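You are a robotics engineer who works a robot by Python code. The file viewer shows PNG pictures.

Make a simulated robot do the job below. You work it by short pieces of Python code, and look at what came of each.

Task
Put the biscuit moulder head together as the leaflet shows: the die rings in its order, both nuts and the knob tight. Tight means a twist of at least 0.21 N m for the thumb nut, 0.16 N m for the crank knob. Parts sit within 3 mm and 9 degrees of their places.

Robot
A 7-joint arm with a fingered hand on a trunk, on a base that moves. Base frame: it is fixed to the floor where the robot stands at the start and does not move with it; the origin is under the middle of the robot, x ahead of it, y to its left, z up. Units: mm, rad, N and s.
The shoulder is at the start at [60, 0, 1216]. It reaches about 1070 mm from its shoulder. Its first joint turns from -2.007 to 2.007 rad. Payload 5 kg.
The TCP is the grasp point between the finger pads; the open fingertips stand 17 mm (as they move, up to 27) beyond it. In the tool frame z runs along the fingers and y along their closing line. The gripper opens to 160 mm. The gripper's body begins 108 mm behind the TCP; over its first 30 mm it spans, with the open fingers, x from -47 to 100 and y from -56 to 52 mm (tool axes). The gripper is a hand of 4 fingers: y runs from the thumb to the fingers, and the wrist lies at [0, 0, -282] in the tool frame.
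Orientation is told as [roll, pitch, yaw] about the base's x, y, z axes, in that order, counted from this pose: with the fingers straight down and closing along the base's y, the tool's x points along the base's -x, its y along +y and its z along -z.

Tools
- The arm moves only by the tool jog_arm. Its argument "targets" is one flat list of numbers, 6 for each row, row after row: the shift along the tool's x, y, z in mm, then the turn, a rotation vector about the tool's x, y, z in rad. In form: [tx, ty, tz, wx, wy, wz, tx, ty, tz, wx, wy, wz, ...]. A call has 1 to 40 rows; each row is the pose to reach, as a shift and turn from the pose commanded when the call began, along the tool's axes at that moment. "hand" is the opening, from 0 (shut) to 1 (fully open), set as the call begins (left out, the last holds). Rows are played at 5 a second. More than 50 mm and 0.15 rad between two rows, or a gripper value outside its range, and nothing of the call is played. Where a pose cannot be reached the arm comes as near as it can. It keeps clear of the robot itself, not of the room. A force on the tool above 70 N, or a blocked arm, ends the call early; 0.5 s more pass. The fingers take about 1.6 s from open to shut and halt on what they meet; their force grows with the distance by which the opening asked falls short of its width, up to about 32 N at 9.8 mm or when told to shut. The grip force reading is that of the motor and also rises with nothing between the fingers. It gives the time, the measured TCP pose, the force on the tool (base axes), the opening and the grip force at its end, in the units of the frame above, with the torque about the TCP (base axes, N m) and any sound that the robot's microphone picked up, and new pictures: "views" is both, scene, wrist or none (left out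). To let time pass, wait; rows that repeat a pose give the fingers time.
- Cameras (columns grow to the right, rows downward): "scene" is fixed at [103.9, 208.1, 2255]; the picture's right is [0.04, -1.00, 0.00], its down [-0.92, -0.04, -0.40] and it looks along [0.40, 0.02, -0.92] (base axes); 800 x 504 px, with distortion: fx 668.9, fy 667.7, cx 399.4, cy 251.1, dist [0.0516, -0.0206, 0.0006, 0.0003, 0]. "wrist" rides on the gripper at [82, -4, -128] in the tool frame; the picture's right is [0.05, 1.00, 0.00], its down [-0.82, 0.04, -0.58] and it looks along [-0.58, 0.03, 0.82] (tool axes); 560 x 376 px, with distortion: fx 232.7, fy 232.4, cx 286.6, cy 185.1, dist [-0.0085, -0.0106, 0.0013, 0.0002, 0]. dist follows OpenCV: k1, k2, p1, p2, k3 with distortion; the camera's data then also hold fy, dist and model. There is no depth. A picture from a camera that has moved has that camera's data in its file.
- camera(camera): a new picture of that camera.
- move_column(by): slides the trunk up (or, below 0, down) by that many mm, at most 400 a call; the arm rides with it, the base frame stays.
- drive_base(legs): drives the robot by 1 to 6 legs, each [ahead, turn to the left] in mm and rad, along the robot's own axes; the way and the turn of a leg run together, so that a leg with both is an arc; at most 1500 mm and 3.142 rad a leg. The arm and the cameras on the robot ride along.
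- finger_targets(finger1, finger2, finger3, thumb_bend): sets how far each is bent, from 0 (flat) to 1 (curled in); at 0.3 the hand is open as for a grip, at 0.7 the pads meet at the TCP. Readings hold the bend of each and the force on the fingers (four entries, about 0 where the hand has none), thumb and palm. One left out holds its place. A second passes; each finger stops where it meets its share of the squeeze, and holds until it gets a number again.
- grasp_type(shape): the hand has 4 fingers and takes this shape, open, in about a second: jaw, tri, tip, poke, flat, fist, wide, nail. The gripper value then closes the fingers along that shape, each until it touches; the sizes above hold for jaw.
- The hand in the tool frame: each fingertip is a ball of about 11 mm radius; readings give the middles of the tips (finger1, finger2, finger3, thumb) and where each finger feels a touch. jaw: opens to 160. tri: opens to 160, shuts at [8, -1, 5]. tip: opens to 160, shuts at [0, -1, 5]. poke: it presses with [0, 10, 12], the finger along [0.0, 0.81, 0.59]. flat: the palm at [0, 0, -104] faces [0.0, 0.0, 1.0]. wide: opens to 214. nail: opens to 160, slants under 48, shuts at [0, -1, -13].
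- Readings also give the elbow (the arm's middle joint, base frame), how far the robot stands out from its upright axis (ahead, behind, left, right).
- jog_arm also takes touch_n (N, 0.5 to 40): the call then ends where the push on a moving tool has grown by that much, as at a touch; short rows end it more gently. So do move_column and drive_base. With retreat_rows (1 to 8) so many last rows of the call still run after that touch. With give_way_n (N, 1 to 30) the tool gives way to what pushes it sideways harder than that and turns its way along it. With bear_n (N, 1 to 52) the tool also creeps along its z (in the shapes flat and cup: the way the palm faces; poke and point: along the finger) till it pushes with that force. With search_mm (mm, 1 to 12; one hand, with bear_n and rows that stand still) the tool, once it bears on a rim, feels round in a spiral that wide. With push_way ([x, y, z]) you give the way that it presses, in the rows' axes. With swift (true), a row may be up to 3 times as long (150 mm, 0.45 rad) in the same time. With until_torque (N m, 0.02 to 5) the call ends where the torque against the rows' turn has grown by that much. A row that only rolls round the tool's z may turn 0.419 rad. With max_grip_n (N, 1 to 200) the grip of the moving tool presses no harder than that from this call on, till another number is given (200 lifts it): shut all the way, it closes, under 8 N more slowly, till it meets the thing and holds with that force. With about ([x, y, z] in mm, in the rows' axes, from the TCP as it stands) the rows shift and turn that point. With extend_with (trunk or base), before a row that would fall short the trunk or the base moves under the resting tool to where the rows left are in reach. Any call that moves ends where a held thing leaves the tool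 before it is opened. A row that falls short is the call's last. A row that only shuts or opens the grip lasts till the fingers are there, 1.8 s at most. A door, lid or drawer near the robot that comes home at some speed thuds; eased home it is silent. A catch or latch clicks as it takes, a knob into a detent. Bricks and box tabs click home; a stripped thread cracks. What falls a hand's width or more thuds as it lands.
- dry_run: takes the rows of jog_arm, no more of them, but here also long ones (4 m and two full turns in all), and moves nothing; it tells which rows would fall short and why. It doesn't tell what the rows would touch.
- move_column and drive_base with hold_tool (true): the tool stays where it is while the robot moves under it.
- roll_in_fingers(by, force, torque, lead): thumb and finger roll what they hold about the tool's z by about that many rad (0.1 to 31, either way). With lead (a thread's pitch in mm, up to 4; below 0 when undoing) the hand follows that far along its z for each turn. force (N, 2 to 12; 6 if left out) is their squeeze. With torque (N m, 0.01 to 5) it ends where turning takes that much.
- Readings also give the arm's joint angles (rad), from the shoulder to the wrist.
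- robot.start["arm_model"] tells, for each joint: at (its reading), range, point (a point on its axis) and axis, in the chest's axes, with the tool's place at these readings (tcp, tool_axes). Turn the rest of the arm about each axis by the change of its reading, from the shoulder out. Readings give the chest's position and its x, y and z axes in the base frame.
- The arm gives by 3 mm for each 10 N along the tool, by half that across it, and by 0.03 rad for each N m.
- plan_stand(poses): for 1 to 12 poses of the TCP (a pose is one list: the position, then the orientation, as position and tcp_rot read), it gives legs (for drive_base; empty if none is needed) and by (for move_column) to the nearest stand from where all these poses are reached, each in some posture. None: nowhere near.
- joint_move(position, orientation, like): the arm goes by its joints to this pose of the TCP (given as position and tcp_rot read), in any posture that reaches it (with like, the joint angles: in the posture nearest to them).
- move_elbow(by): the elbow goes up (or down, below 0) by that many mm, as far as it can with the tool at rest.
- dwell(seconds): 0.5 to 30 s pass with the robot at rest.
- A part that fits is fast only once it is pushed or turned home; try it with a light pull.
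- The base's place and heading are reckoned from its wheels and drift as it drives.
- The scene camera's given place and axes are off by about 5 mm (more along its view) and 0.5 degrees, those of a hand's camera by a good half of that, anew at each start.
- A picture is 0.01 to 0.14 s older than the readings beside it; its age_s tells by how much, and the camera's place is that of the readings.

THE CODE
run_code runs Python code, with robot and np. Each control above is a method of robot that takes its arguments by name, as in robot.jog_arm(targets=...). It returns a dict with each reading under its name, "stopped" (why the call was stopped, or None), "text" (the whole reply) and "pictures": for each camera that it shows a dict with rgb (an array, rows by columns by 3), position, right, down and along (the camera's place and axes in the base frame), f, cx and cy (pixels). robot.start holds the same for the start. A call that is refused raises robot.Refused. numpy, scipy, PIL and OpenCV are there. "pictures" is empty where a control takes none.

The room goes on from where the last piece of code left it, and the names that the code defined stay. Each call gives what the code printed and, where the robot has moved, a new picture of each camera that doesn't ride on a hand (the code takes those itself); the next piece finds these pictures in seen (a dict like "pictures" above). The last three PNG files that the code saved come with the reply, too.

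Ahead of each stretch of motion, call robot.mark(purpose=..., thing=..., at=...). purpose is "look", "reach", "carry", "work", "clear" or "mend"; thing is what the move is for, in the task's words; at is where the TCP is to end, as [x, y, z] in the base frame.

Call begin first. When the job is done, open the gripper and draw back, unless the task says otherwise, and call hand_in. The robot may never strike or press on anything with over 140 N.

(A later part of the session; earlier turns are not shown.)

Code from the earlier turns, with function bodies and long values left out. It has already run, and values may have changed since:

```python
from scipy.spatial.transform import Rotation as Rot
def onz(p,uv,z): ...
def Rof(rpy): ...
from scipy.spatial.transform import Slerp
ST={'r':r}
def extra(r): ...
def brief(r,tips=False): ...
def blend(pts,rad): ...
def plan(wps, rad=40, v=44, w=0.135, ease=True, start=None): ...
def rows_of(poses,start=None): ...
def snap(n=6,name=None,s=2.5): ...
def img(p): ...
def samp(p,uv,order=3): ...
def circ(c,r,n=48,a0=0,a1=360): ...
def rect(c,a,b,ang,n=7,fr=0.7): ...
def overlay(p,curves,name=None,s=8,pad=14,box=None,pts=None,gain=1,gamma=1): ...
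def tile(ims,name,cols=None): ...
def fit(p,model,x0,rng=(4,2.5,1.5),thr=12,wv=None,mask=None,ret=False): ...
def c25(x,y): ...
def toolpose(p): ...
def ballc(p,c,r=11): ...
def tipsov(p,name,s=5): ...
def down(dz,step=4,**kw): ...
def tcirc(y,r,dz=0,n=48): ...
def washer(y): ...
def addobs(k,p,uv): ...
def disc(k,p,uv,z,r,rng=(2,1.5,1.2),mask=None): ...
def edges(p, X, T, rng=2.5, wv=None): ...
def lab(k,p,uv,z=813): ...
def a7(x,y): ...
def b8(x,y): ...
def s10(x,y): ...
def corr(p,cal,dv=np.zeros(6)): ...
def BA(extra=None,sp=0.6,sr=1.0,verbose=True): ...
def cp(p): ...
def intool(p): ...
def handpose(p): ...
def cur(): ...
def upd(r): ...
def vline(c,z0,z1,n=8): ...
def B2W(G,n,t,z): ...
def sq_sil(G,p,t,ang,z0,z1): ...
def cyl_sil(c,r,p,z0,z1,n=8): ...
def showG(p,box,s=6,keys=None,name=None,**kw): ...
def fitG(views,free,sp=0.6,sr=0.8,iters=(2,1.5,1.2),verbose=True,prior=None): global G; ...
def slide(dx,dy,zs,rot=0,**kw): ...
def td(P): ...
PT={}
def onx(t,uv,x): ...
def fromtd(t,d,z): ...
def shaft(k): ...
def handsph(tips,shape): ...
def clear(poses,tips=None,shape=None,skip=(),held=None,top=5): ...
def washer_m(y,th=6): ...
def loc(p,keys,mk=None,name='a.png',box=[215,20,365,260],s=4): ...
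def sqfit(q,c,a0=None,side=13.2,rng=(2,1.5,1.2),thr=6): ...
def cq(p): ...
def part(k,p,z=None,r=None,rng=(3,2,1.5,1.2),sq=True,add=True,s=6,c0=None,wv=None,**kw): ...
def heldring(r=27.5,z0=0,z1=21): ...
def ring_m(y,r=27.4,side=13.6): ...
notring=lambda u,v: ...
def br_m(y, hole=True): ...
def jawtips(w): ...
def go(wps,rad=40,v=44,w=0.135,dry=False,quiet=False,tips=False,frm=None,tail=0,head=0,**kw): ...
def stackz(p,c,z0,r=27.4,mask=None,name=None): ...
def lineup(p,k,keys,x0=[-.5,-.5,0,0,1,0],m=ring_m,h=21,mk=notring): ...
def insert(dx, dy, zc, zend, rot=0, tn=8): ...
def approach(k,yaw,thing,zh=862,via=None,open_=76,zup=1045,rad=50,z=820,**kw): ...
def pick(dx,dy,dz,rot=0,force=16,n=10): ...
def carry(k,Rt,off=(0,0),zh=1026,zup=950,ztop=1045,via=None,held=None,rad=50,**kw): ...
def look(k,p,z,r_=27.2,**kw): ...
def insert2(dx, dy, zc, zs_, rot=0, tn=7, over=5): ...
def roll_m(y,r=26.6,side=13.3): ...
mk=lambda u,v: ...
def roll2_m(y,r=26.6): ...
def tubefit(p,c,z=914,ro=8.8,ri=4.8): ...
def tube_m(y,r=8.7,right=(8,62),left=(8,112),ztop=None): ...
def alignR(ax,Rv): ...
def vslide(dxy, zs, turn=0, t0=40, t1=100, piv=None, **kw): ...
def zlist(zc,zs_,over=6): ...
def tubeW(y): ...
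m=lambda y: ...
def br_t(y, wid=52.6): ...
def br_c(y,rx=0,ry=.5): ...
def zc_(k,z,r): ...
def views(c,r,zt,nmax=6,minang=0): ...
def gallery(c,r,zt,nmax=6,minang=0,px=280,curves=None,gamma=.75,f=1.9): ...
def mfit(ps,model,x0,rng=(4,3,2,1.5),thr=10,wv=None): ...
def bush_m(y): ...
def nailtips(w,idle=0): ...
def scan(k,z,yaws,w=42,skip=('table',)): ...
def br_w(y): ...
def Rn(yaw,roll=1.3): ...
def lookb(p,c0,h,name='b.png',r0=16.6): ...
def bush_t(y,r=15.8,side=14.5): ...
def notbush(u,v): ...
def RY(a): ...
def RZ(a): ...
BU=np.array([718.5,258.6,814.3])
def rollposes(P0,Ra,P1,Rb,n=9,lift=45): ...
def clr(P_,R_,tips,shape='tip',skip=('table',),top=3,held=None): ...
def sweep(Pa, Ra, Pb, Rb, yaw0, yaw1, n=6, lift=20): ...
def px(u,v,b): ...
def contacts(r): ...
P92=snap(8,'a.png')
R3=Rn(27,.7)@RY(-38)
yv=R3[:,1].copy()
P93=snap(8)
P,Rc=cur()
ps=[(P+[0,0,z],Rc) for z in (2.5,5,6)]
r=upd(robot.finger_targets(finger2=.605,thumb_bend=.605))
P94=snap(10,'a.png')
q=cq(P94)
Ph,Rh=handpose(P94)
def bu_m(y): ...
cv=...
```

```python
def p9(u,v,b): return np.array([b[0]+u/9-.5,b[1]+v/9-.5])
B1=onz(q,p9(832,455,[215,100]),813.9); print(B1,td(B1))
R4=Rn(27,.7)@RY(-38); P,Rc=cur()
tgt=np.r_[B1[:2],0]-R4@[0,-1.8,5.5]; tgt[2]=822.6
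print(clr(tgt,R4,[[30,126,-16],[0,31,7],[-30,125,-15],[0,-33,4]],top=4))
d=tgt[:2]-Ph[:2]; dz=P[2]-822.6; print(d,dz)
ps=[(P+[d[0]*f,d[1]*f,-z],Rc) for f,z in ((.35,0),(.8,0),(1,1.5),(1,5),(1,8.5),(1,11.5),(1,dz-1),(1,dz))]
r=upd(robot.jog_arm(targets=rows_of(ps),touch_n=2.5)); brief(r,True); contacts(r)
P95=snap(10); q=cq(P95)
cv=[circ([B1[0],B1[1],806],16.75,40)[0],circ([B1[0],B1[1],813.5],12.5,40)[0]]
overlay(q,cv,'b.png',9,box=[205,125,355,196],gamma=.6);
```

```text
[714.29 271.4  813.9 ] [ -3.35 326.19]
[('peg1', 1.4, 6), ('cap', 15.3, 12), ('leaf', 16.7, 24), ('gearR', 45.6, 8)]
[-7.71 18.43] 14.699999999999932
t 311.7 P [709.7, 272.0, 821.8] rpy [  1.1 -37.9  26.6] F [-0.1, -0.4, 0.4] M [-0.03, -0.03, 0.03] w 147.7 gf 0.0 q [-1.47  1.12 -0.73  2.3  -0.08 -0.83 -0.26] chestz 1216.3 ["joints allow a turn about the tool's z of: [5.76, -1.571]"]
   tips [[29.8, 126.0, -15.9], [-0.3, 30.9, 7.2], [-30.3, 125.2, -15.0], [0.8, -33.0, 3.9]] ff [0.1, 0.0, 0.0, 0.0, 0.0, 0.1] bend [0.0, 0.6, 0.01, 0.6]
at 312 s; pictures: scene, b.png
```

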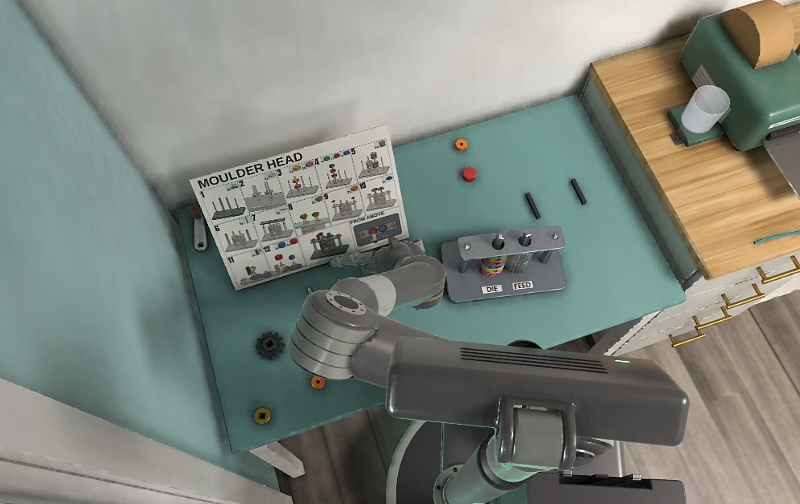

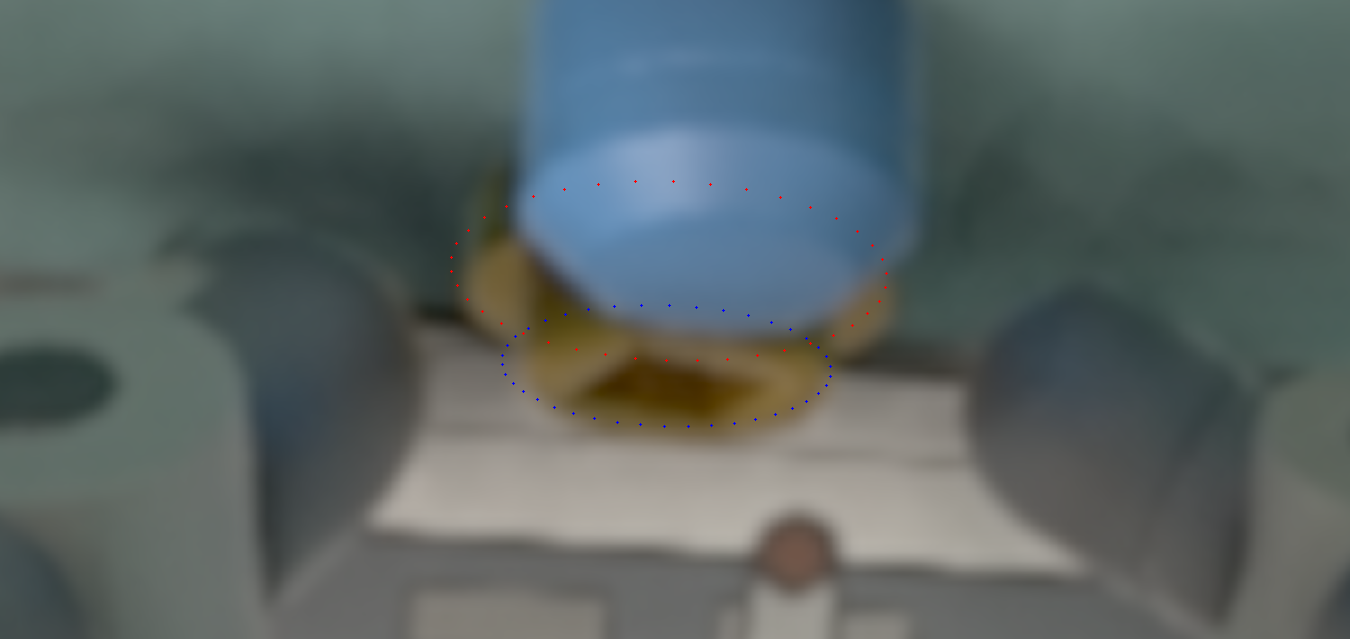

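```python
P,Rc=cur(); piv=np.array([0,22,7.]); R2=Rn(27,-1.0)@RY(-38); yv=R2[:,1].copy(); yv[2]=0
ps=[]
for f in (.5,1):
    Rf=Slerp([0,1],Rot.from_matrix([Rc,R2]))([f])[0].as_matrix(); ps.append((P+Rc@piv-Rf@piv-yv*.8*f,Rf))
r=robot.jog_arm(targets=rows_of(ps)); ST['cR']=R2; upd(r); brief(r,True)
r=upd(robot.finger_targets(finger2=.71,thumb_bend=.71)); brief(r,True)
r=upd(robot.dwell(seconds=.6)); brief(r,True); contacts(r)
P96=snap(10); q=cq(P96)
overlay(q,cv,'b.png',9,box=[205,125,355,196],gamma=.6);
```

```text
t 312.6 P [711.5, 270.6, 822.4] rpy [ -1.3 -37.9  28. ] F [0.1, 0.6, 0.5] M [-0.03, -0.01, -0.05] w 147.7 gf 0.0 q [-1.5   1.12 -0.74  2.3  -0.09 -0.79 -0.28] chestz 1216.3 ["joints allow a turn about the tool's z of: [5.76, -1.396]"]
   tips [[29.8, 126.0, -15.9], [-0.3, 30.9, 7.2], [-30.3, 125.2, -15.0], [0.8, -33.0, 3.9]] ff [0.1, 0.1, 0.1, 0.0, 0.0, 0.1] bend [0.0, 0.6, 0.01, 0.6]
t 313.8 P [711.3, 271.1, 823.4] rpy [ -1.3 -37.9  27.8] F [0.0, -0.1, 1.5] M [0.03, -0.03, 0.01] w 134.2 gf 5.4 q [-1.5   1.12 -0.74  2.3  -0.09 -0.79 -0.28] chestz 1216.3 ['mean force: [0.09, -0.23, 0.12]', 'touch: [-, [1.6, 17.2, 11.0], -, [1.3, -8.7, 9.2]]']
   tips [[29.8, 126.0, -15.9], [0.2, 23.8, 9.9], [-30.3, 125.2, -15.0], [0.0, -18.8, 5.4]] ff [0.1, 5.2, 0.0, 0.0, 5.0, 0.1] bend [0.0, 0.62, 0.01, 0.68]
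t 314.4 P [711.2, 271.1, 823.9] rpy [ -1.1 -37.8  27.8] F [-0.1, -0.6, 2.8] M [0.05, 0.01, 0.01] w 130.3 gf 7.7 q [-1.5   1.12 -0.74  2.3  -0.09 -0.79 -0.28] chestz 1216.3 ['mean force: [0.09, -0.86, 2.17]', 'touch: [-, [1.0, 19.9, 11.1], -, [0.7, -4.5, 8.6]]']
   tips [[29.8, 126.0, -15.9], [-0.3, 28.0, 8.5], [-30.3, 125.2, -15.0], [-0.2, -14.2, 4.7]] ff [0.0, 7.5, 0.1, 0.1, 7.5, 0.0] bend [0.0, 0.61, 0.01, 0.69]
  finger 1 offset [ 4.22 -6.99 -2.72] down deg 18 at [707.54 291.42 814.21]
  finger 3 offset [-2.9   9.35 -3.79] down deg 21 at [717.51 269.15 816.75]
at 314 s; pictures: scene, b.png
```

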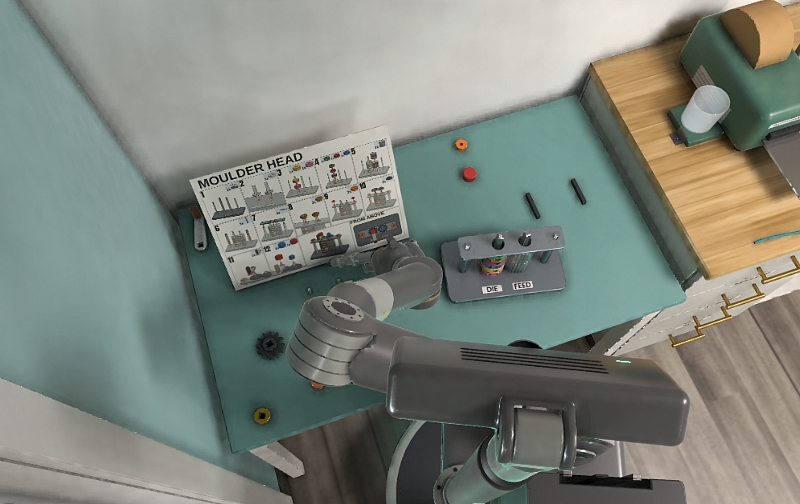

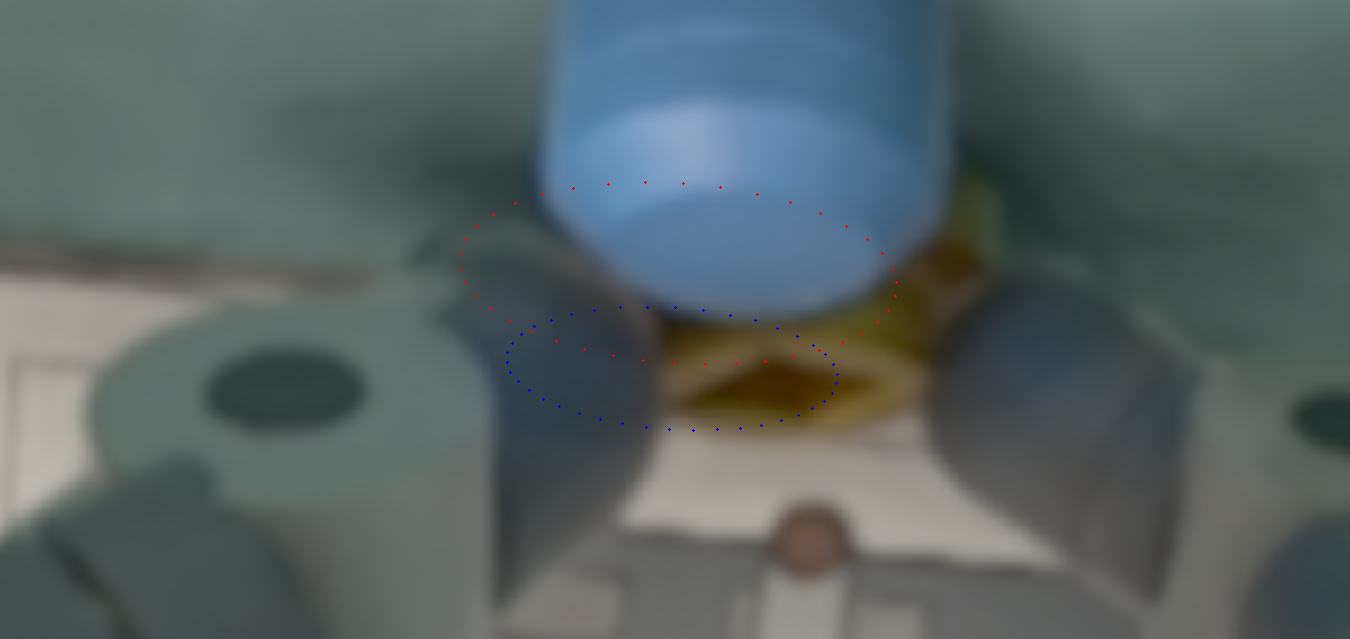

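```python
P,Rc=cur(); ps=[(P+[0,0,z],Rc) for z in (1,2.5,5,9,14,19,22,23)]
r=upd(robot.jog_arm(targets=rows_of(ps))); brief(r,True); contacts(r)
P97=snap(10); q=cq(P97)
overlay(q,cv,'b.png',9,box=[205,115,355,196],gamma=.6);
```

```text
t 316.0 P [711.2, 270.7, 836.9] rpy [ -1.4 -37.8  27.9] F [0.0, 0.5, 0.1] M [-0.04, 0.01, 0.01] w 126.6 gf 0.0 q [-1.5   1.08 -0.76  2.31 -0.11 -0.76 -0.29] chestz 1216.3 ["joints allow a turn about the tool's z of: [5.76, -1.396]", 'stopped in row 7: the held thing left the tool; the commanded pose is now the measured one']
   tips [[29.8, 126.0, -15.9], [0.3, 17.7, 7.2], [-30.3, 125.2, -15.0], [-0.4, -10.8, 3.0]] ff [0.1, 0.0, 0.0, 0.1, 0.0, 0.0] bend [0.0, 0.66, 0.01, 0.7]
at 316 s; pictures: scene, b.png
```

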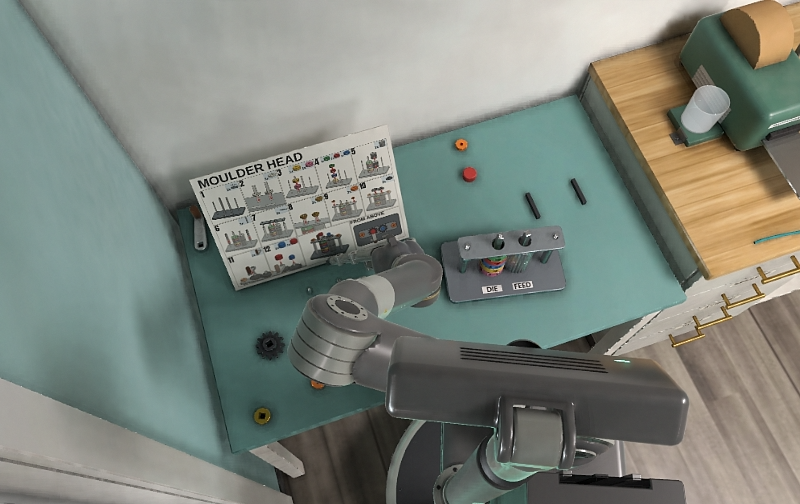

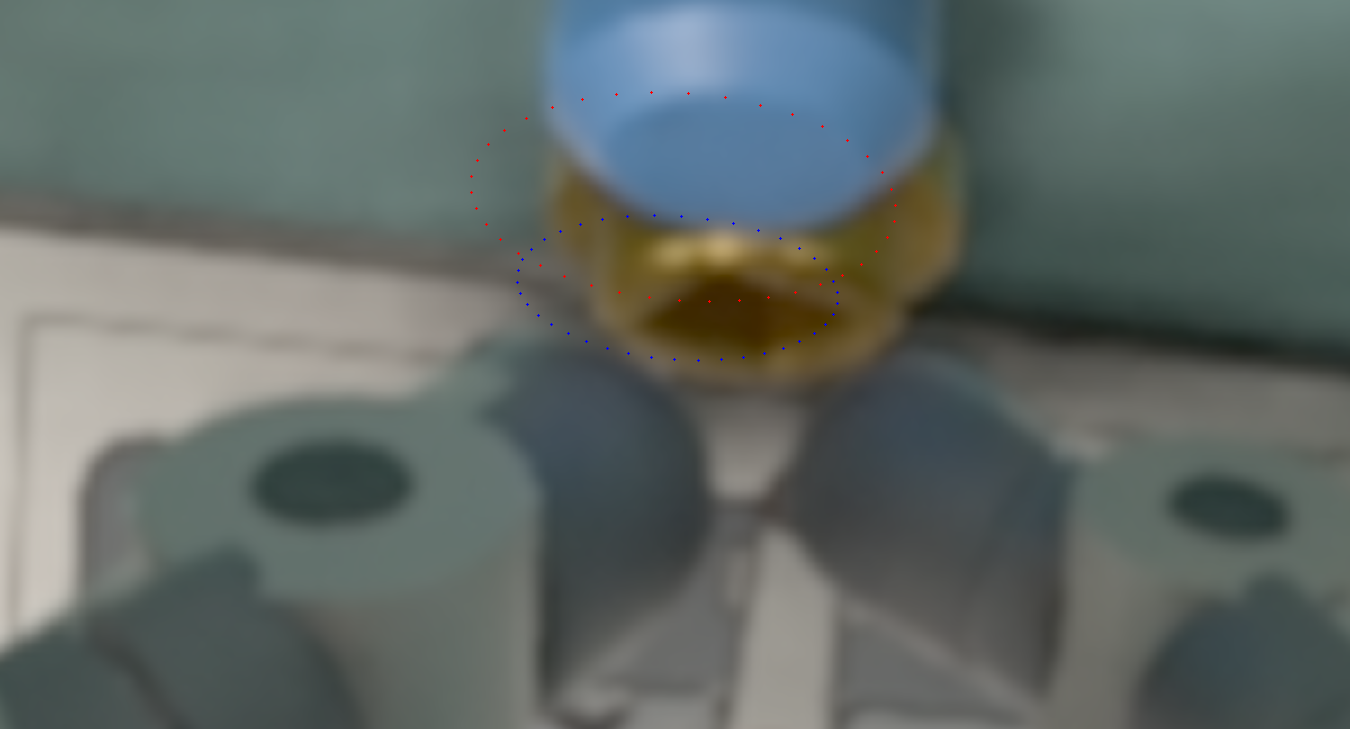

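```python
ST['cR']=Rof(ST['r']['tcp_rot'])
B2=onz(cq(P97),p9(748,315,[205,115]),813.9); print(B2,td(B2))
NP=np.array([0,-.5,-2.])
for yaw in (27,31,35,39,43,47):
    R_=Rn(yaw,1.3)@RY(-12); P_=np.r_[B2[:2],803.2]-R_@NP
    print(yaw,clr(P_,R_,nailtips(41),'nail'),clr(P_,R_,nailtips(25,1),'nail'))
```

```text
[713.71 277.42 813.9 ] [  2.48 327.82]
27 [('peg1', -4.9, 6), ('leaf', 9.5, 18), ('cap', 15.1, 24)] [('leaf', -2.5, 18), ('peg1', 1.1, 6), ('cap', 9.3, 24)]
31 [('peg1', 3.0, 6), ('leaf', 10.8, 26), ('cap', 15.3, 12)] [('leaf', 4.0, 18), ('peg1', 6.9, 6), ('cap', 9.7, 12)]
35 [('leaf', 7.4, 26), ('peg1', 11.4, 6), ('cap', 13.7, 12)] [('cap', 8.4, 12), ('leaf', 9.1, 26), ('peg1', 13.7, 6)]
39 [('leaf', 4.0, 26), ('peg1', 7.9, 18), ('cap', 12.2, 12)] [('leaf', 6.2, 26), ('cap', 7.1, 12), ('peg1', 16.2, 18)]
43 [('peg1', -0.6, 18), ('leaf', 0.7, 26), ('cap', 10.6, 12)] [('leaf', 3.3, 26), ('cap', 5.7, 12), ('peg1', 9.1, 18)]
47 [('peg1', -8.2, 18), ('leaf', -2.6, 26), ('cap', 8.9, 12)] [('leaf', 0.5, 26), ('peg1', 2.9, 18), ('cap', 4.3, 12)]
at 316 s; pictures: none, as the robot has not moved
```

```python
R5=Rn(34,1.3)@RY(-12); P5=np.r_[B2[:2],803.2]-R5@NP; P,Rc=cur()
Rm=Slerp([0,1],Rot.from_matrix([Rc,R5]))([0.3])[0].as_matrix()
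wps=[(P+[0,0,10],Rm),(P5+[0,0,38],R5),(P5+[0,0,27],R5)]
ps=plan(wps,8); print(len(ps),clear(ps,nailtips(42),'nail',top=4))
r=go(wps,8,hand=42/160,max_grip_n=10,tips=True)
P98=snap(10,'a.png'); q=cq(P98); Ph,Rh=handpose(P98); print(Ph)
def fd_m(y):
    a=circ([y[0],y[1],y[2]],11.6,28); b=rect([y[0],y[1],y[2]],14.4,14.4,y[3],n=5,fr=.6); c=circ([y[0],y[1],y[2]-8.3],16.7,22,-50,70); d=circ([y[0],y[1],y[2]-8.3],16.7,10,90,140); e=circ([y[0],y[1],y[2]-8.3],16.7,10,-100,-55)
    return np.vstack([a[0],b[0],d[0],e[0]]),np.vstack([a[1],b[1],d[1],e[1]])
cv=[circ([B2[0],B2[1],805.5],16.75,40)[0],circ([B2[0],B2[1],813.5],12,40)[0],circ(np.r_[PT['cap'][:2],812],12.6,40)[0]]
overlay(q,cv,'b.png',9,pad=14,gamma=.6);
```

```text
6 [('peg1', (4.3, 0, 6)), ('table', (21.1, 0, 6)), ('leaf', (21.7, 5, 26)), ('cap', (23.8, 5, 12))]
t 318.1 P [711.9, 278.4, 828.3] rpy [  1.1 -12.1  33.7] F [0.9, -0.2, 0.1] M [0.02, -0.03, 0.02] w 41.6 gf 0.0 q [-1.01  0.84 -0.42  2.02 -1.8  -0.36  0.63] chestz 1216.3 ["joints allow a turn about the tool's z of: [2.443, -4.363]"]
   tips [[29.5, 125.1, -15.8], [0.5, 31.5, -11.8], [-30.3, 125.2, -15.0], [-0.6, -33.7, -14.2]] ff [0.0, 0.1, 0.1, 0.1, 0.0, 0.1] bend [0.01, 0.64, 0.02, 0.5]
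[714.02 278.97 827.53]
at 318 s; pictures: scene, a.png, b.png
```

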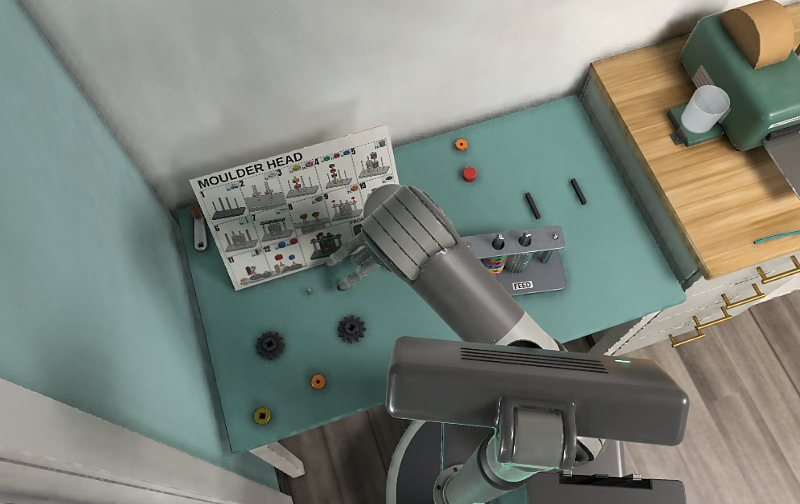

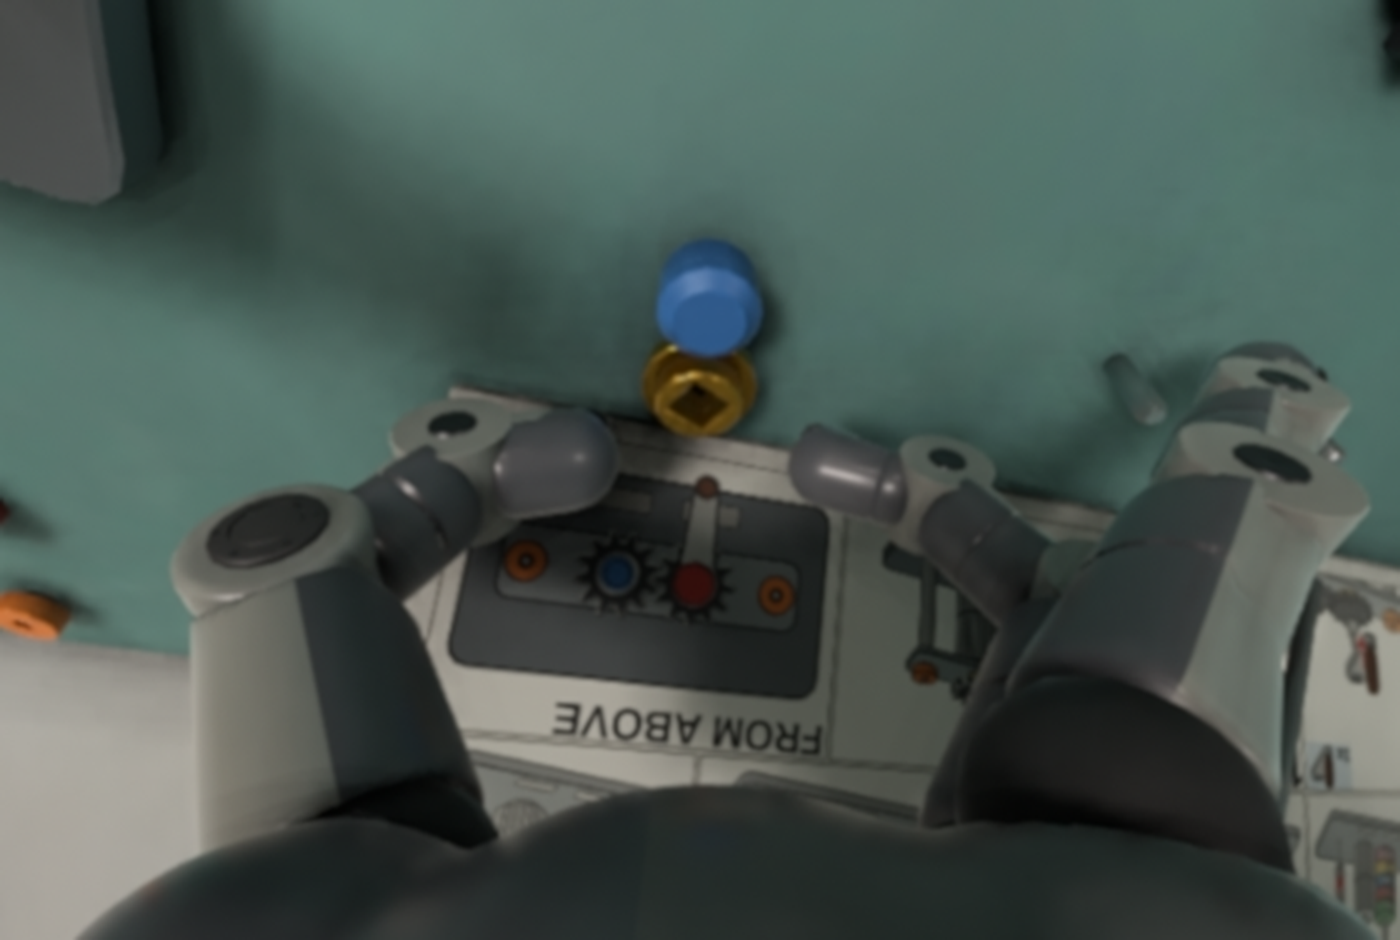

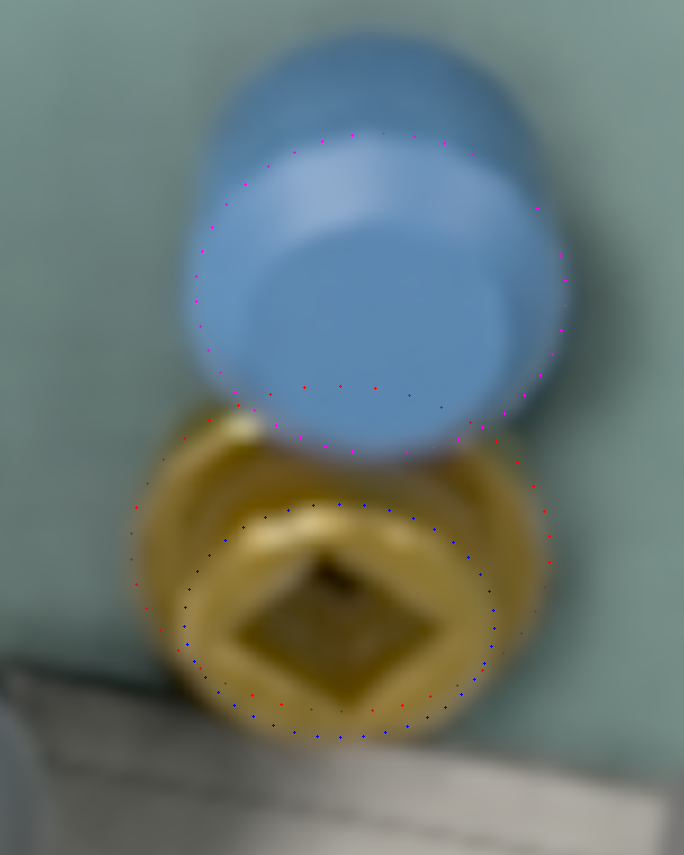

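```python
d=P5[:2]-Ph[:2]+.7*np.array([np.cos(.6),np.sin(.6)]); print(d)
r=vslide(d,[5,10,15,19,22,24,25.5,26.7,27.9,29.1,30.3],touch_n=2.5); brief(r,True); contacts(r)
P99=snap(10,'a.png'); q=cq(P99); Ph,Rh=handpose(P99); print(Ph)
overlay(q,cv[:2],'b.png',9,box=[215,135,350,215],gamma=.6);
```

```text
[ 0.31 -0.47]
t 320.8 P [713.9, 277.5, 800.3] rpy [  1.1 -12.1  33.7] F [0.1, 0.1, 1.5] M [-0.06, 0.0, 0.02] w 41.8 gf 0.1 q [-0.96  0.9  -0.35  2.   -1.72 -0.3   0.51] chestz 1216.3 ['touch: [-, -, -, [8.7, -25.3, -2.1]]', "joints allow a turn about the tool's z of: [2.443, -4.363]", "stopped in row 11: the force on the tool changed by as much as was asked; the commanded pose now lies on the row's line, as far along as the tool got"]
   tips [[29.5, 125.1, -15.8], [0.5, 31.5, -11.8], [-30.3, 125.2, -15.0], [-0.4, -32.9, -13.5]] ff [0.0, 0.1, 0.0, 0.1, 1.8, 0.0] bend [0.01, 0.64, 0.02, 0.5]
  finger 3 offset [ -9.79   2.88 -12.9 ] down deg 52 at [720.6  251.51 800.04]
[713.28 279.15 800.  ]
at 321 s; pictures: scene, a.png, b.png
```

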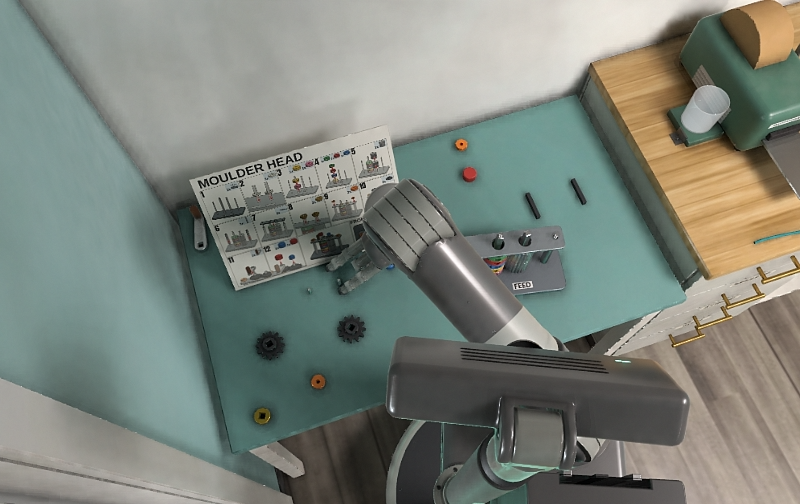

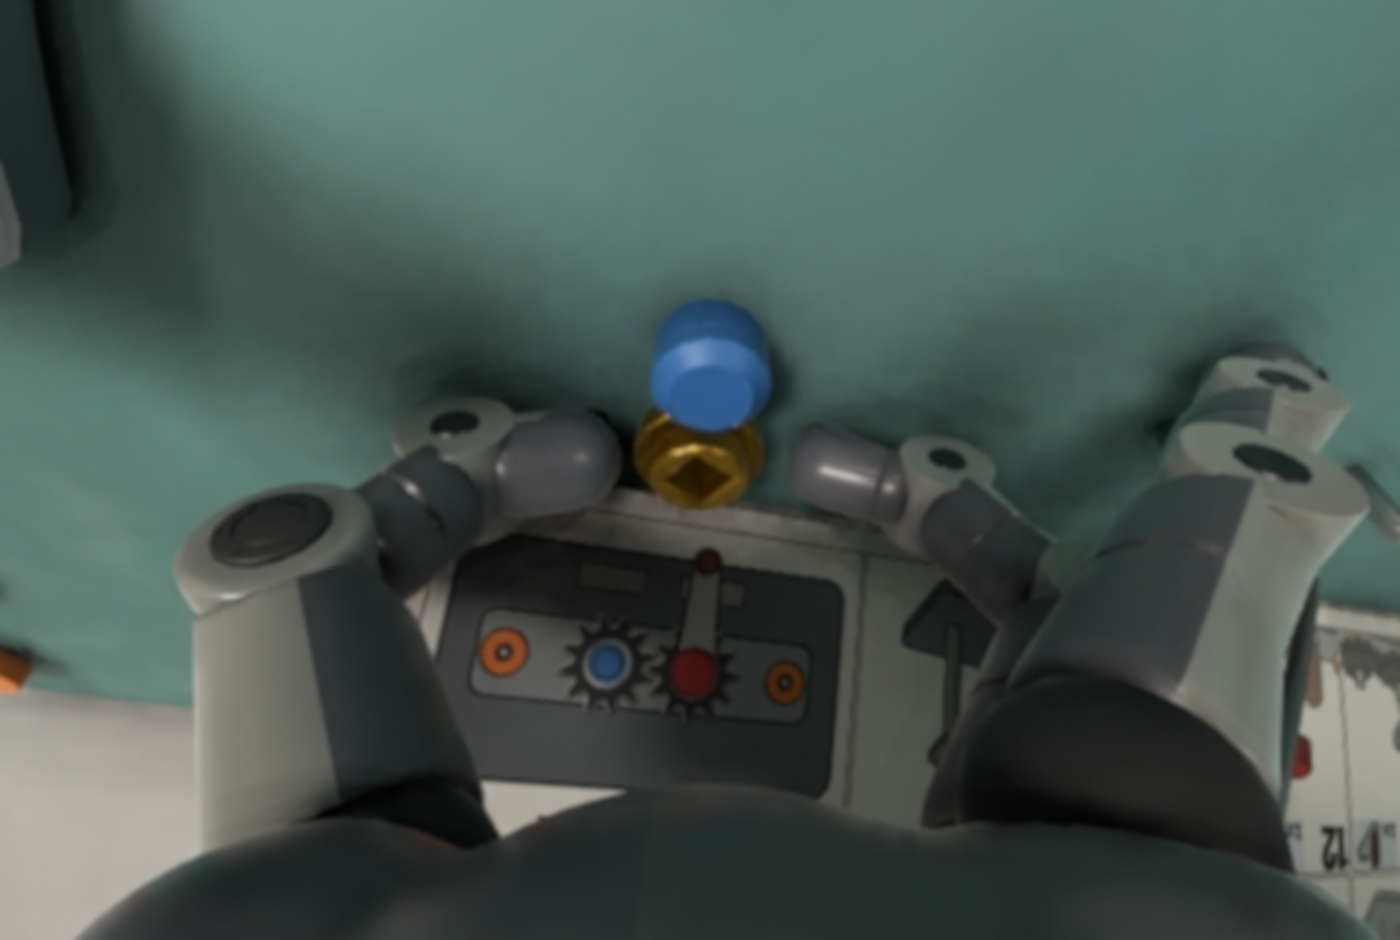

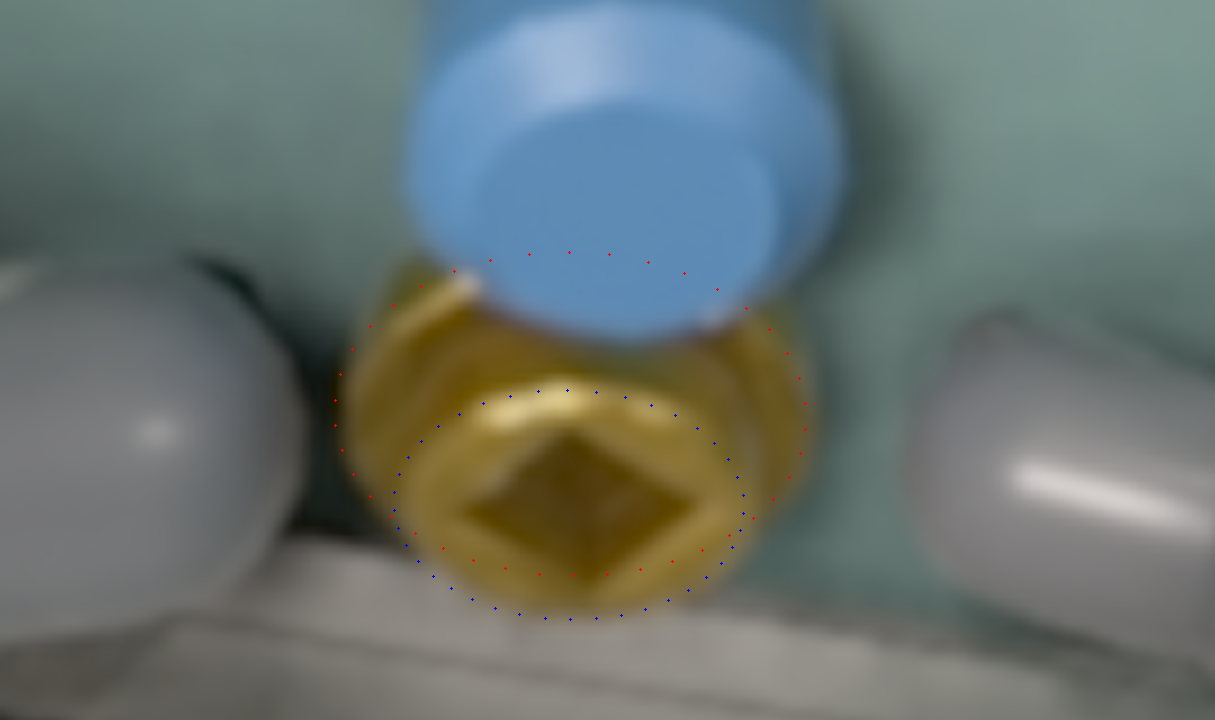

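```python
P,Rc=cur(); yv=Rc[:,1].copy(); yv[2]=0
ps=[(P-yv*1.2+[0,0,1.7],Rc)]*8
r=upd(robot.jog_arm(targets=rows_of(ps),hand=0,max_grip_n=11)); brief(r,True); contacts(r)
P100=snap(8); q=cq(P100)
overlay(q,cv[:2],'b.png',9,box=[215,135,350,215],gamma=.6);
```

```text
t 322.6 P [713.2, 278.2, 802.9] rpy [  1.8 -12.   33.6] F [-1.8, 0.1, 4.7] M [0.27, 0.24, -0.02] w 25.0 gf 5.1 q [-0.95  0.89 -0.35  2.   -1.72 -0.31  0.51] chestz 1216.3 ['mean force: [-0.46, 0.19, 1.95]', 'touch: [[33.1, 116.1, -1.2], [-0.8, 15.3, -4.0], -, [-2.2, -19.4, -3.9]]', "joints allow a turn about the tool's z of: [2.443, -4.363]"]
   tips [[29.7, 118.0, -9.3], [-0.1, 22.3, -12.4], [-29.9, 111.5, -5.5], [0.8, -26.5, -14.1]] ff [2.6, 3.5, 0.1, 0.0, 4.0, 0.0] bend [0.08, 0.7, 0.13, 0.53]
  finger 0 offset [-0.45 -2.28 -8.68] down deg 75 at [621.16 356.3  800.73]
  finger 1 offset [ 5.79 -4.24 -8.28] down deg 49 at [704.68 290.75 807.44]
  finger 3 offset [ 0.06  8.94 -9.14] down deg 46 at [725.23 262.77 806.58]
at 323 s; pictures: scene, b.png
```

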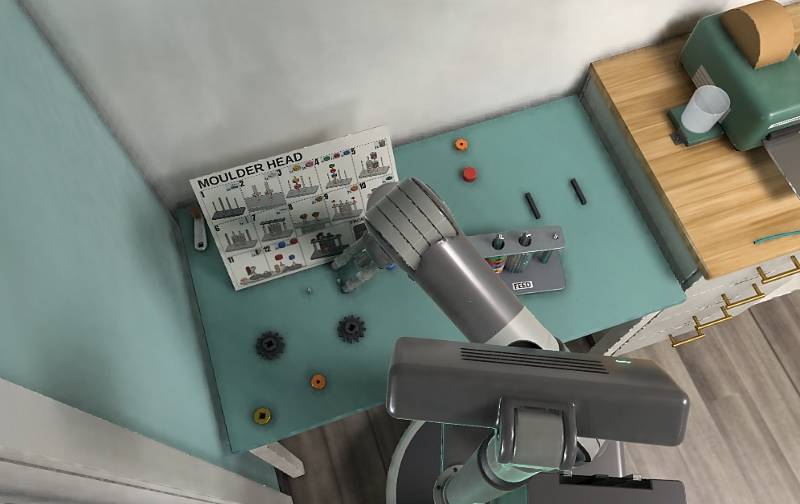

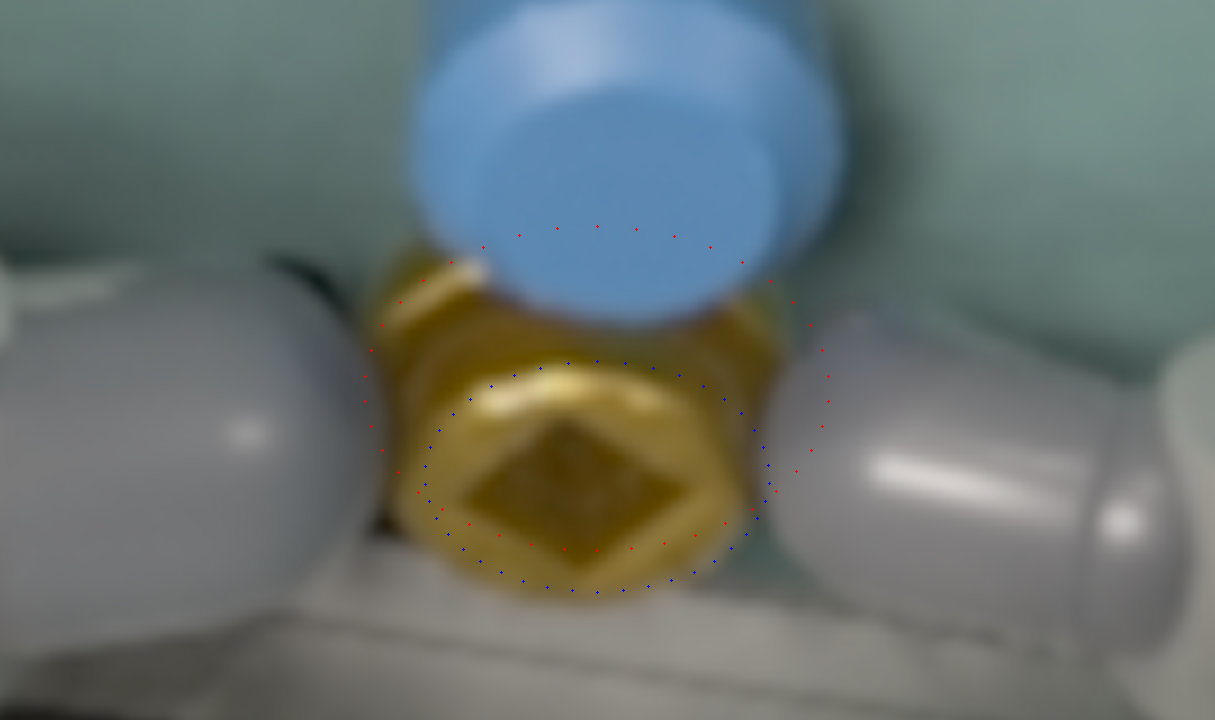

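```python
P,Rc=cur(); ps=[(P+[0,0,z],Rc) for z in (.8,2,4,7,10,12,12)]
r=upd(robot.jog_arm(targets=rows_of(ps))); brief(r,True); contacts(r)
P101=snap(8); q=cq(P101)
tile([overlay(cp(p),[],None,8,box=[215,135,350,215],gamma=.6) for p in (P100,P101)],'b.png',1)
```

```text
t 324.4 P [712.8, 277.8, 814.0] rpy [  1.5 -12.   33.6] F [-0.2, 1.0, 0.6] M [0.17, 0.19, -0.04] w 23.0 gf 11.1 q [-0.97  0.87 -0.38  2.01 -1.76 -0.34  0.56] chestz 1216.3 ['touch: [[32.1, 101.8, 9.7], [-5.0, 14.7, -0.4], -, [-1.7, -17.2, -1.3]]', "joints allow a turn about the tool's z of: [2.443, -4.363]"]
   tips [[29.7, 100.7, 0.9], [-0.3, 22.5, -10.7], [-29.7, 95.5, 3.8], [0.1, -26.2, -12.9]] ff [2.3, 9.5, 0.0, 0.0, 9.5, 0.0] bend [0.22, 0.7, 0.26, 0.54]
  finger 0 offset [-1.17  0.81 -9.08] down deg 81 at [631.44 346.24 800.44]
  finger 1 offset [ 9.81 -2.53 -9.3 ] down deg 43 at [708.62 292.65 815.8 ]
  finger 3 offset [ -1.71  10.02 -10.74] down deg 47 at [723.57 264.27 815.19]
at 324 s; pictures: scene, b.png
```

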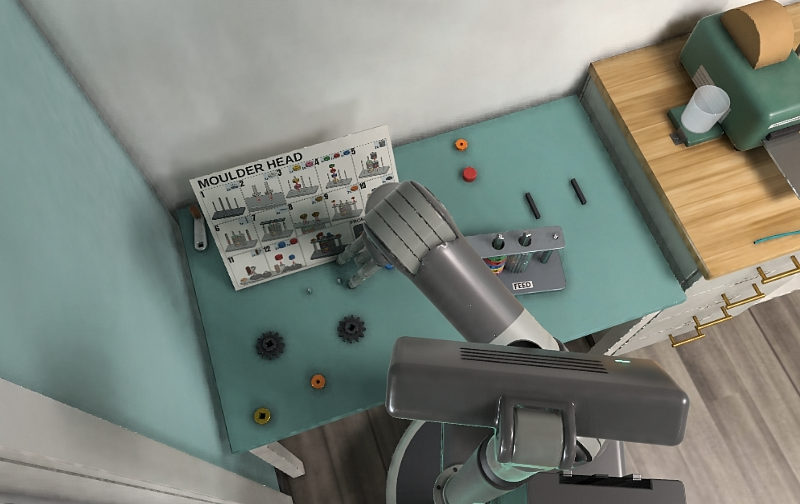

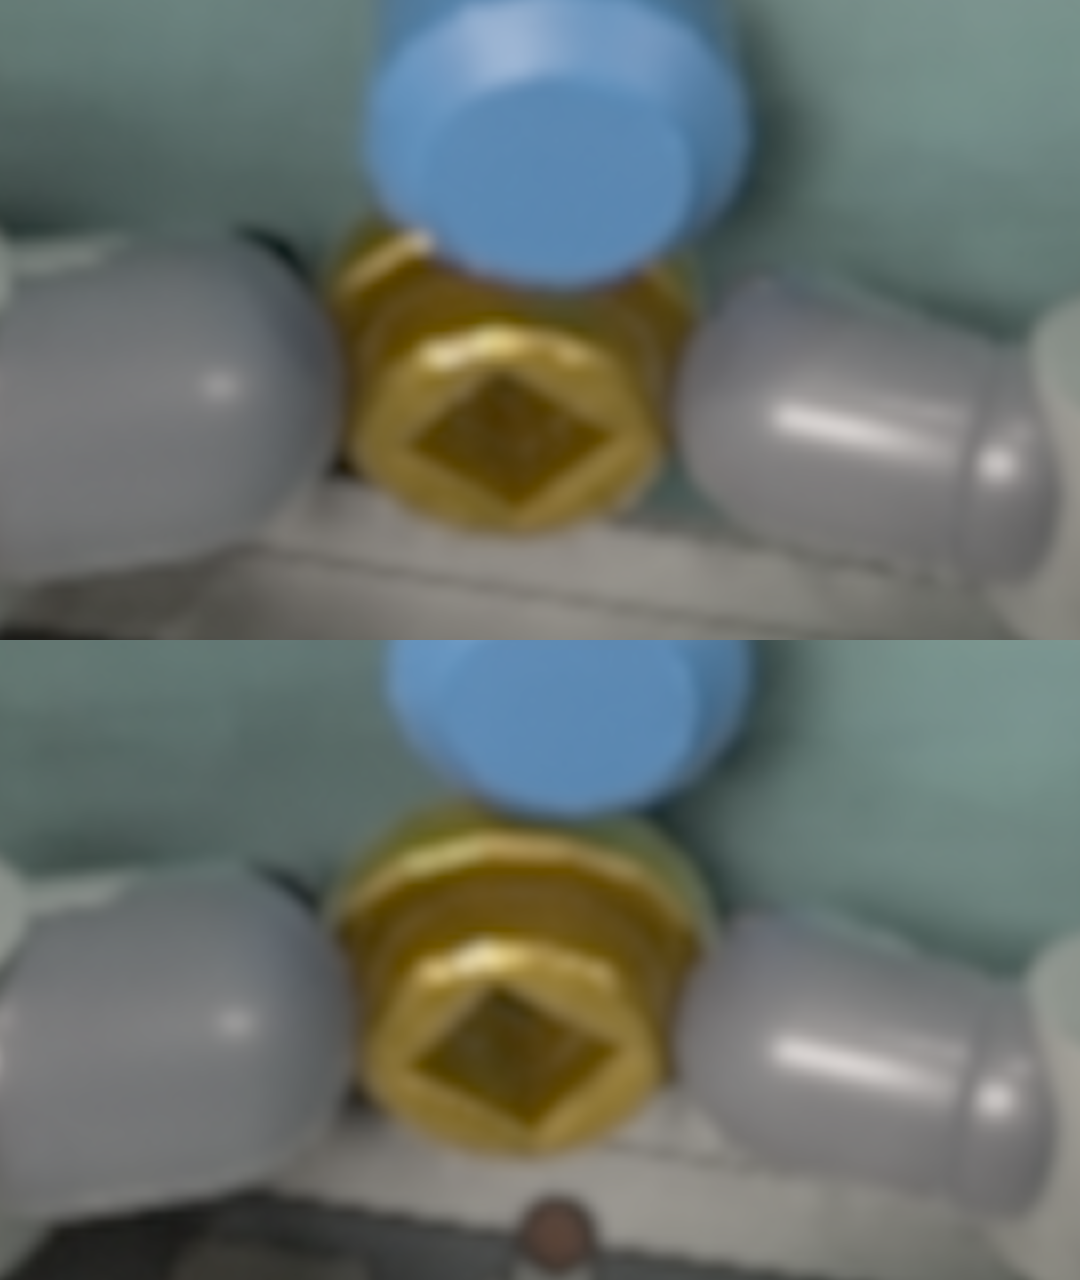

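```python
def clear2(P_,R_,tips,shape='nail'):
    # like clear(), but the table counts only where it is (depth>0)
    S=handsph(tips,shape); S=np.vstack([S,[[-22,a,b,25] for a in (-31,27) for b in (-125,-160)]]); S[0,3]=47; S[1,3]=50
    X=P_+S[:,:3]@R_.T; T=td(X); tb=np.hypot(np.maximum(-T[:,1],0),np.maximum(X[:,2]-799.3,0))-S[:,3]
    o=clr(P_,R_,tips,shape,top=1,held=np.array([[0,0,0,25],[0,0,-25,22]]))
    return o[0],(round(float(tb.min()),1),int(tb.argmin()))
TN=[[30,126,-16],[0,22.5,-11],[-30,126,-16],[0,-26,-13]]
best=[]
for lean in (68,):
 for x_ in range(470,720,15):
  for y_ in range(60,420,15):
    if td([x_,y_])[1]<85: continue
    for yaw in range(-30,230,10):
        R_=Rn(yaw,9)@RY(lean); P_=np.array([x_,y_,816.5])-R_@[-2,-1,-1]
        o,tb=clear2(P_,R_,TN)
        if o[1]>8: best.append((x_,y_,yaw,o[:2],tb))
print(len(best))
for yaw in range(-30,230,10):
    b=[a for a in best if a[2]==yaw]; b.sort(key=lambda a:-min(a[3][1],20)+np.hypot(a[0]-650,a[1]-230)/15); print(yaw,len(b),b[:2])
```

```text
705
-30 1 [(590, 285, -30, ('leaf', 12.1), (5.1, 26))]
-20 3 [(620, 240, -20, ('leaf', 9.5), (5.1, 26)), (530, 255, -20, ('gearR', 9.9), (5.1, 26))]
-10 3 [(545, 225, -10, ('leaf', 15.5), (5.1, 26)), (560, 225, -10, ('cap', 11.2), (5.1, 26))]
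0 0 []
10 0 []
20 0 []
30 0 []
40 0 []
50 4 [(500, 165, 50, ('leaf', 20.5), (5.1, 26)), (515, 150, 50, ('plate', 9.8), (5.1, 26))]
60 6 [(515, 165, 60, ('gearR', 21.0), (5.1, 26)), (515, 150, 60, ('plate', 18.5), (5.1, 26))]
70 11 [(545, 165, 70, ('gearR', 21.0), (5.1, 26)), (560, 165, 70, ('leaf', 17.4), (5.1, 26))]
80 14 [(575, 165, 80, ('peg1', 21.8), (5.1, 26)), (590, 165, 80, ('peg1', 19.0), (5.1, 26))]
90 18 [(605, 165, 90, ('plate', 16.5), (5.1, 26)), (590, 165, 90, ('gearR', 16.8), (5.1, 26))]
100 15 [(620, 165, 100, ('cap', 12.5), (5.1, 26)), (665, 195, 100, ('peg1', 9.6), (5.1, 26))]
110 16 [(530, 120, 110, ('gearR', 20.0), (5.1, 26)), (515, 135, 110, ('gearR', 21.2), (5.1, 26))]
120 26 [(545, 135, 120, ('gearR', 23.8), (5.1, 26)), (530, 150, 120, ('gearR', 23.2), (5.1, 26))]
130 39 [(560, 150, 130, ('plate', 21.7), (5.1, 26)), (545, 165, 130, ('gearR', 23.9), (5.1, 26))]
140 46 [(575, 165, 140, ('plate', 23.5), (5.1, 26)), (560, 180, 140, ('gearR', 24.1), (5.1, 26))]
150 59 [(620, 180, 150, ('plate', 21.1), (5.1, 26)), (605, 180, 150, ('gearR', 24.5), (5.1, 26))]
160 67 [(635, 195, 160, ('gearR', 24.7), (5.1, 26)), (620, 195, 160, ('gearR', 27.4), (5.1, 26))]
170 71 [(620, 195, 170, ('plate', 21.1), (5.1, 26)), (605, 195, 170, ('plate', 25.8), (5.1, 26))]
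180 72 [(590, 195, 180, ('gearR', 24.8), (5.1, 26)), (575, 195, 180, ('gearR', 23.6), (5.1, 26))]
190 74 [(575, 210, 190, ('gearR', 19.7), (5.1, 26)), (575, 195, 190, ('plate', 22.9), (5.1, 26))]
200 68 [(545, 225, 200, ('plate', 24.5), (5.1, 26)), (545, 210, 200, ('plate', 27.1), (5.1, 26))]
210 55 [(530, 195, 210, ('plate', 21.8), (5.1, 26)), (530, 180, 210, ('plate', 24.4), (5.1, 26))]
220 37 [(500, 225, 220, ('plate', 23.9), (5.1, 26)), (500, 240, 220, ('plate', 23.2), (5.1, 26))]
at 324 s; pictures: none, as the robot has not moved
```

```python
NB=np.array([-2,-1,-1.]); P,Rc=cur(); C0=P+Rc@NB
def at(c,R_): return (np.array(c,float)-R_@NB,R_)
Ra=Rn(50,3)@RY(-6); Rb_=Rn(78,5)@RY(5); Rs=Rn(80,9)@RY(68)
w1=[at(C0+[2,-4,11],Rc),at([700,232,827],Ra),at([605,182,825],Rb_),at([579,169,820],Rb_)]
ps1=plan(w1,25,v=16,w=.08)
hb=np.array([[-2+10*np.cos(a),-1+10*np.sin(a),-1,7] for a in np.radians(np.arange(0,360,45))])
print(len(ps1),clear(ps1,held=hb,top=5))
w2=[at([579,169,824],Rn(79,7)@RY(30)),at([579,169,824],Rn(80,9)@RY(55)),at([579,169,820],Rs)]
ps2=plan(w2,1,v=16,w=.08,start=ps1[-1]); print(len(ps2),[clear2(a,b,TN) for a,b in ps2[::3]+ps2[-1:]])
d=robot.dry_run(targets=rows_of(ps1[1::2]+ps2[1::2]+[ps2[-1],at([579,169,815],Rs)])); print(d['text'])
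```

```text
15 [('cap', (-1.2, 1, 30)), ('table', (2.1, 0, 6)), ('leaf', (13.9, 0, 18)), ('B8', (15.4, 8, 4)), ('peg1', (16.7, 0, 6))]
16 [(('plate', 25.1, 26), (18.9, 24)), (('plate', 26.7, 30), (20.2, 24)), (('plate', 27.0, 30), (20.5, 24)), (('plate', 27.1, 30), (17.7, 26)), (('plate', 27.1, 30), (13.1, 26)), (('peg1', 22.1, 1), (8.6, 26)), (('peg1', 22.1, 1), (8.6, 26))]
every row is in reach
fingertips at the last pose, as now bent (base frame): [[484.0, 171.0, 859.0], [561.0, 180.0, 823.0], [483.0, 191.0, 802.0], [608.0, 174.0, 817.0]]
at 324 s; pictures: scene
```

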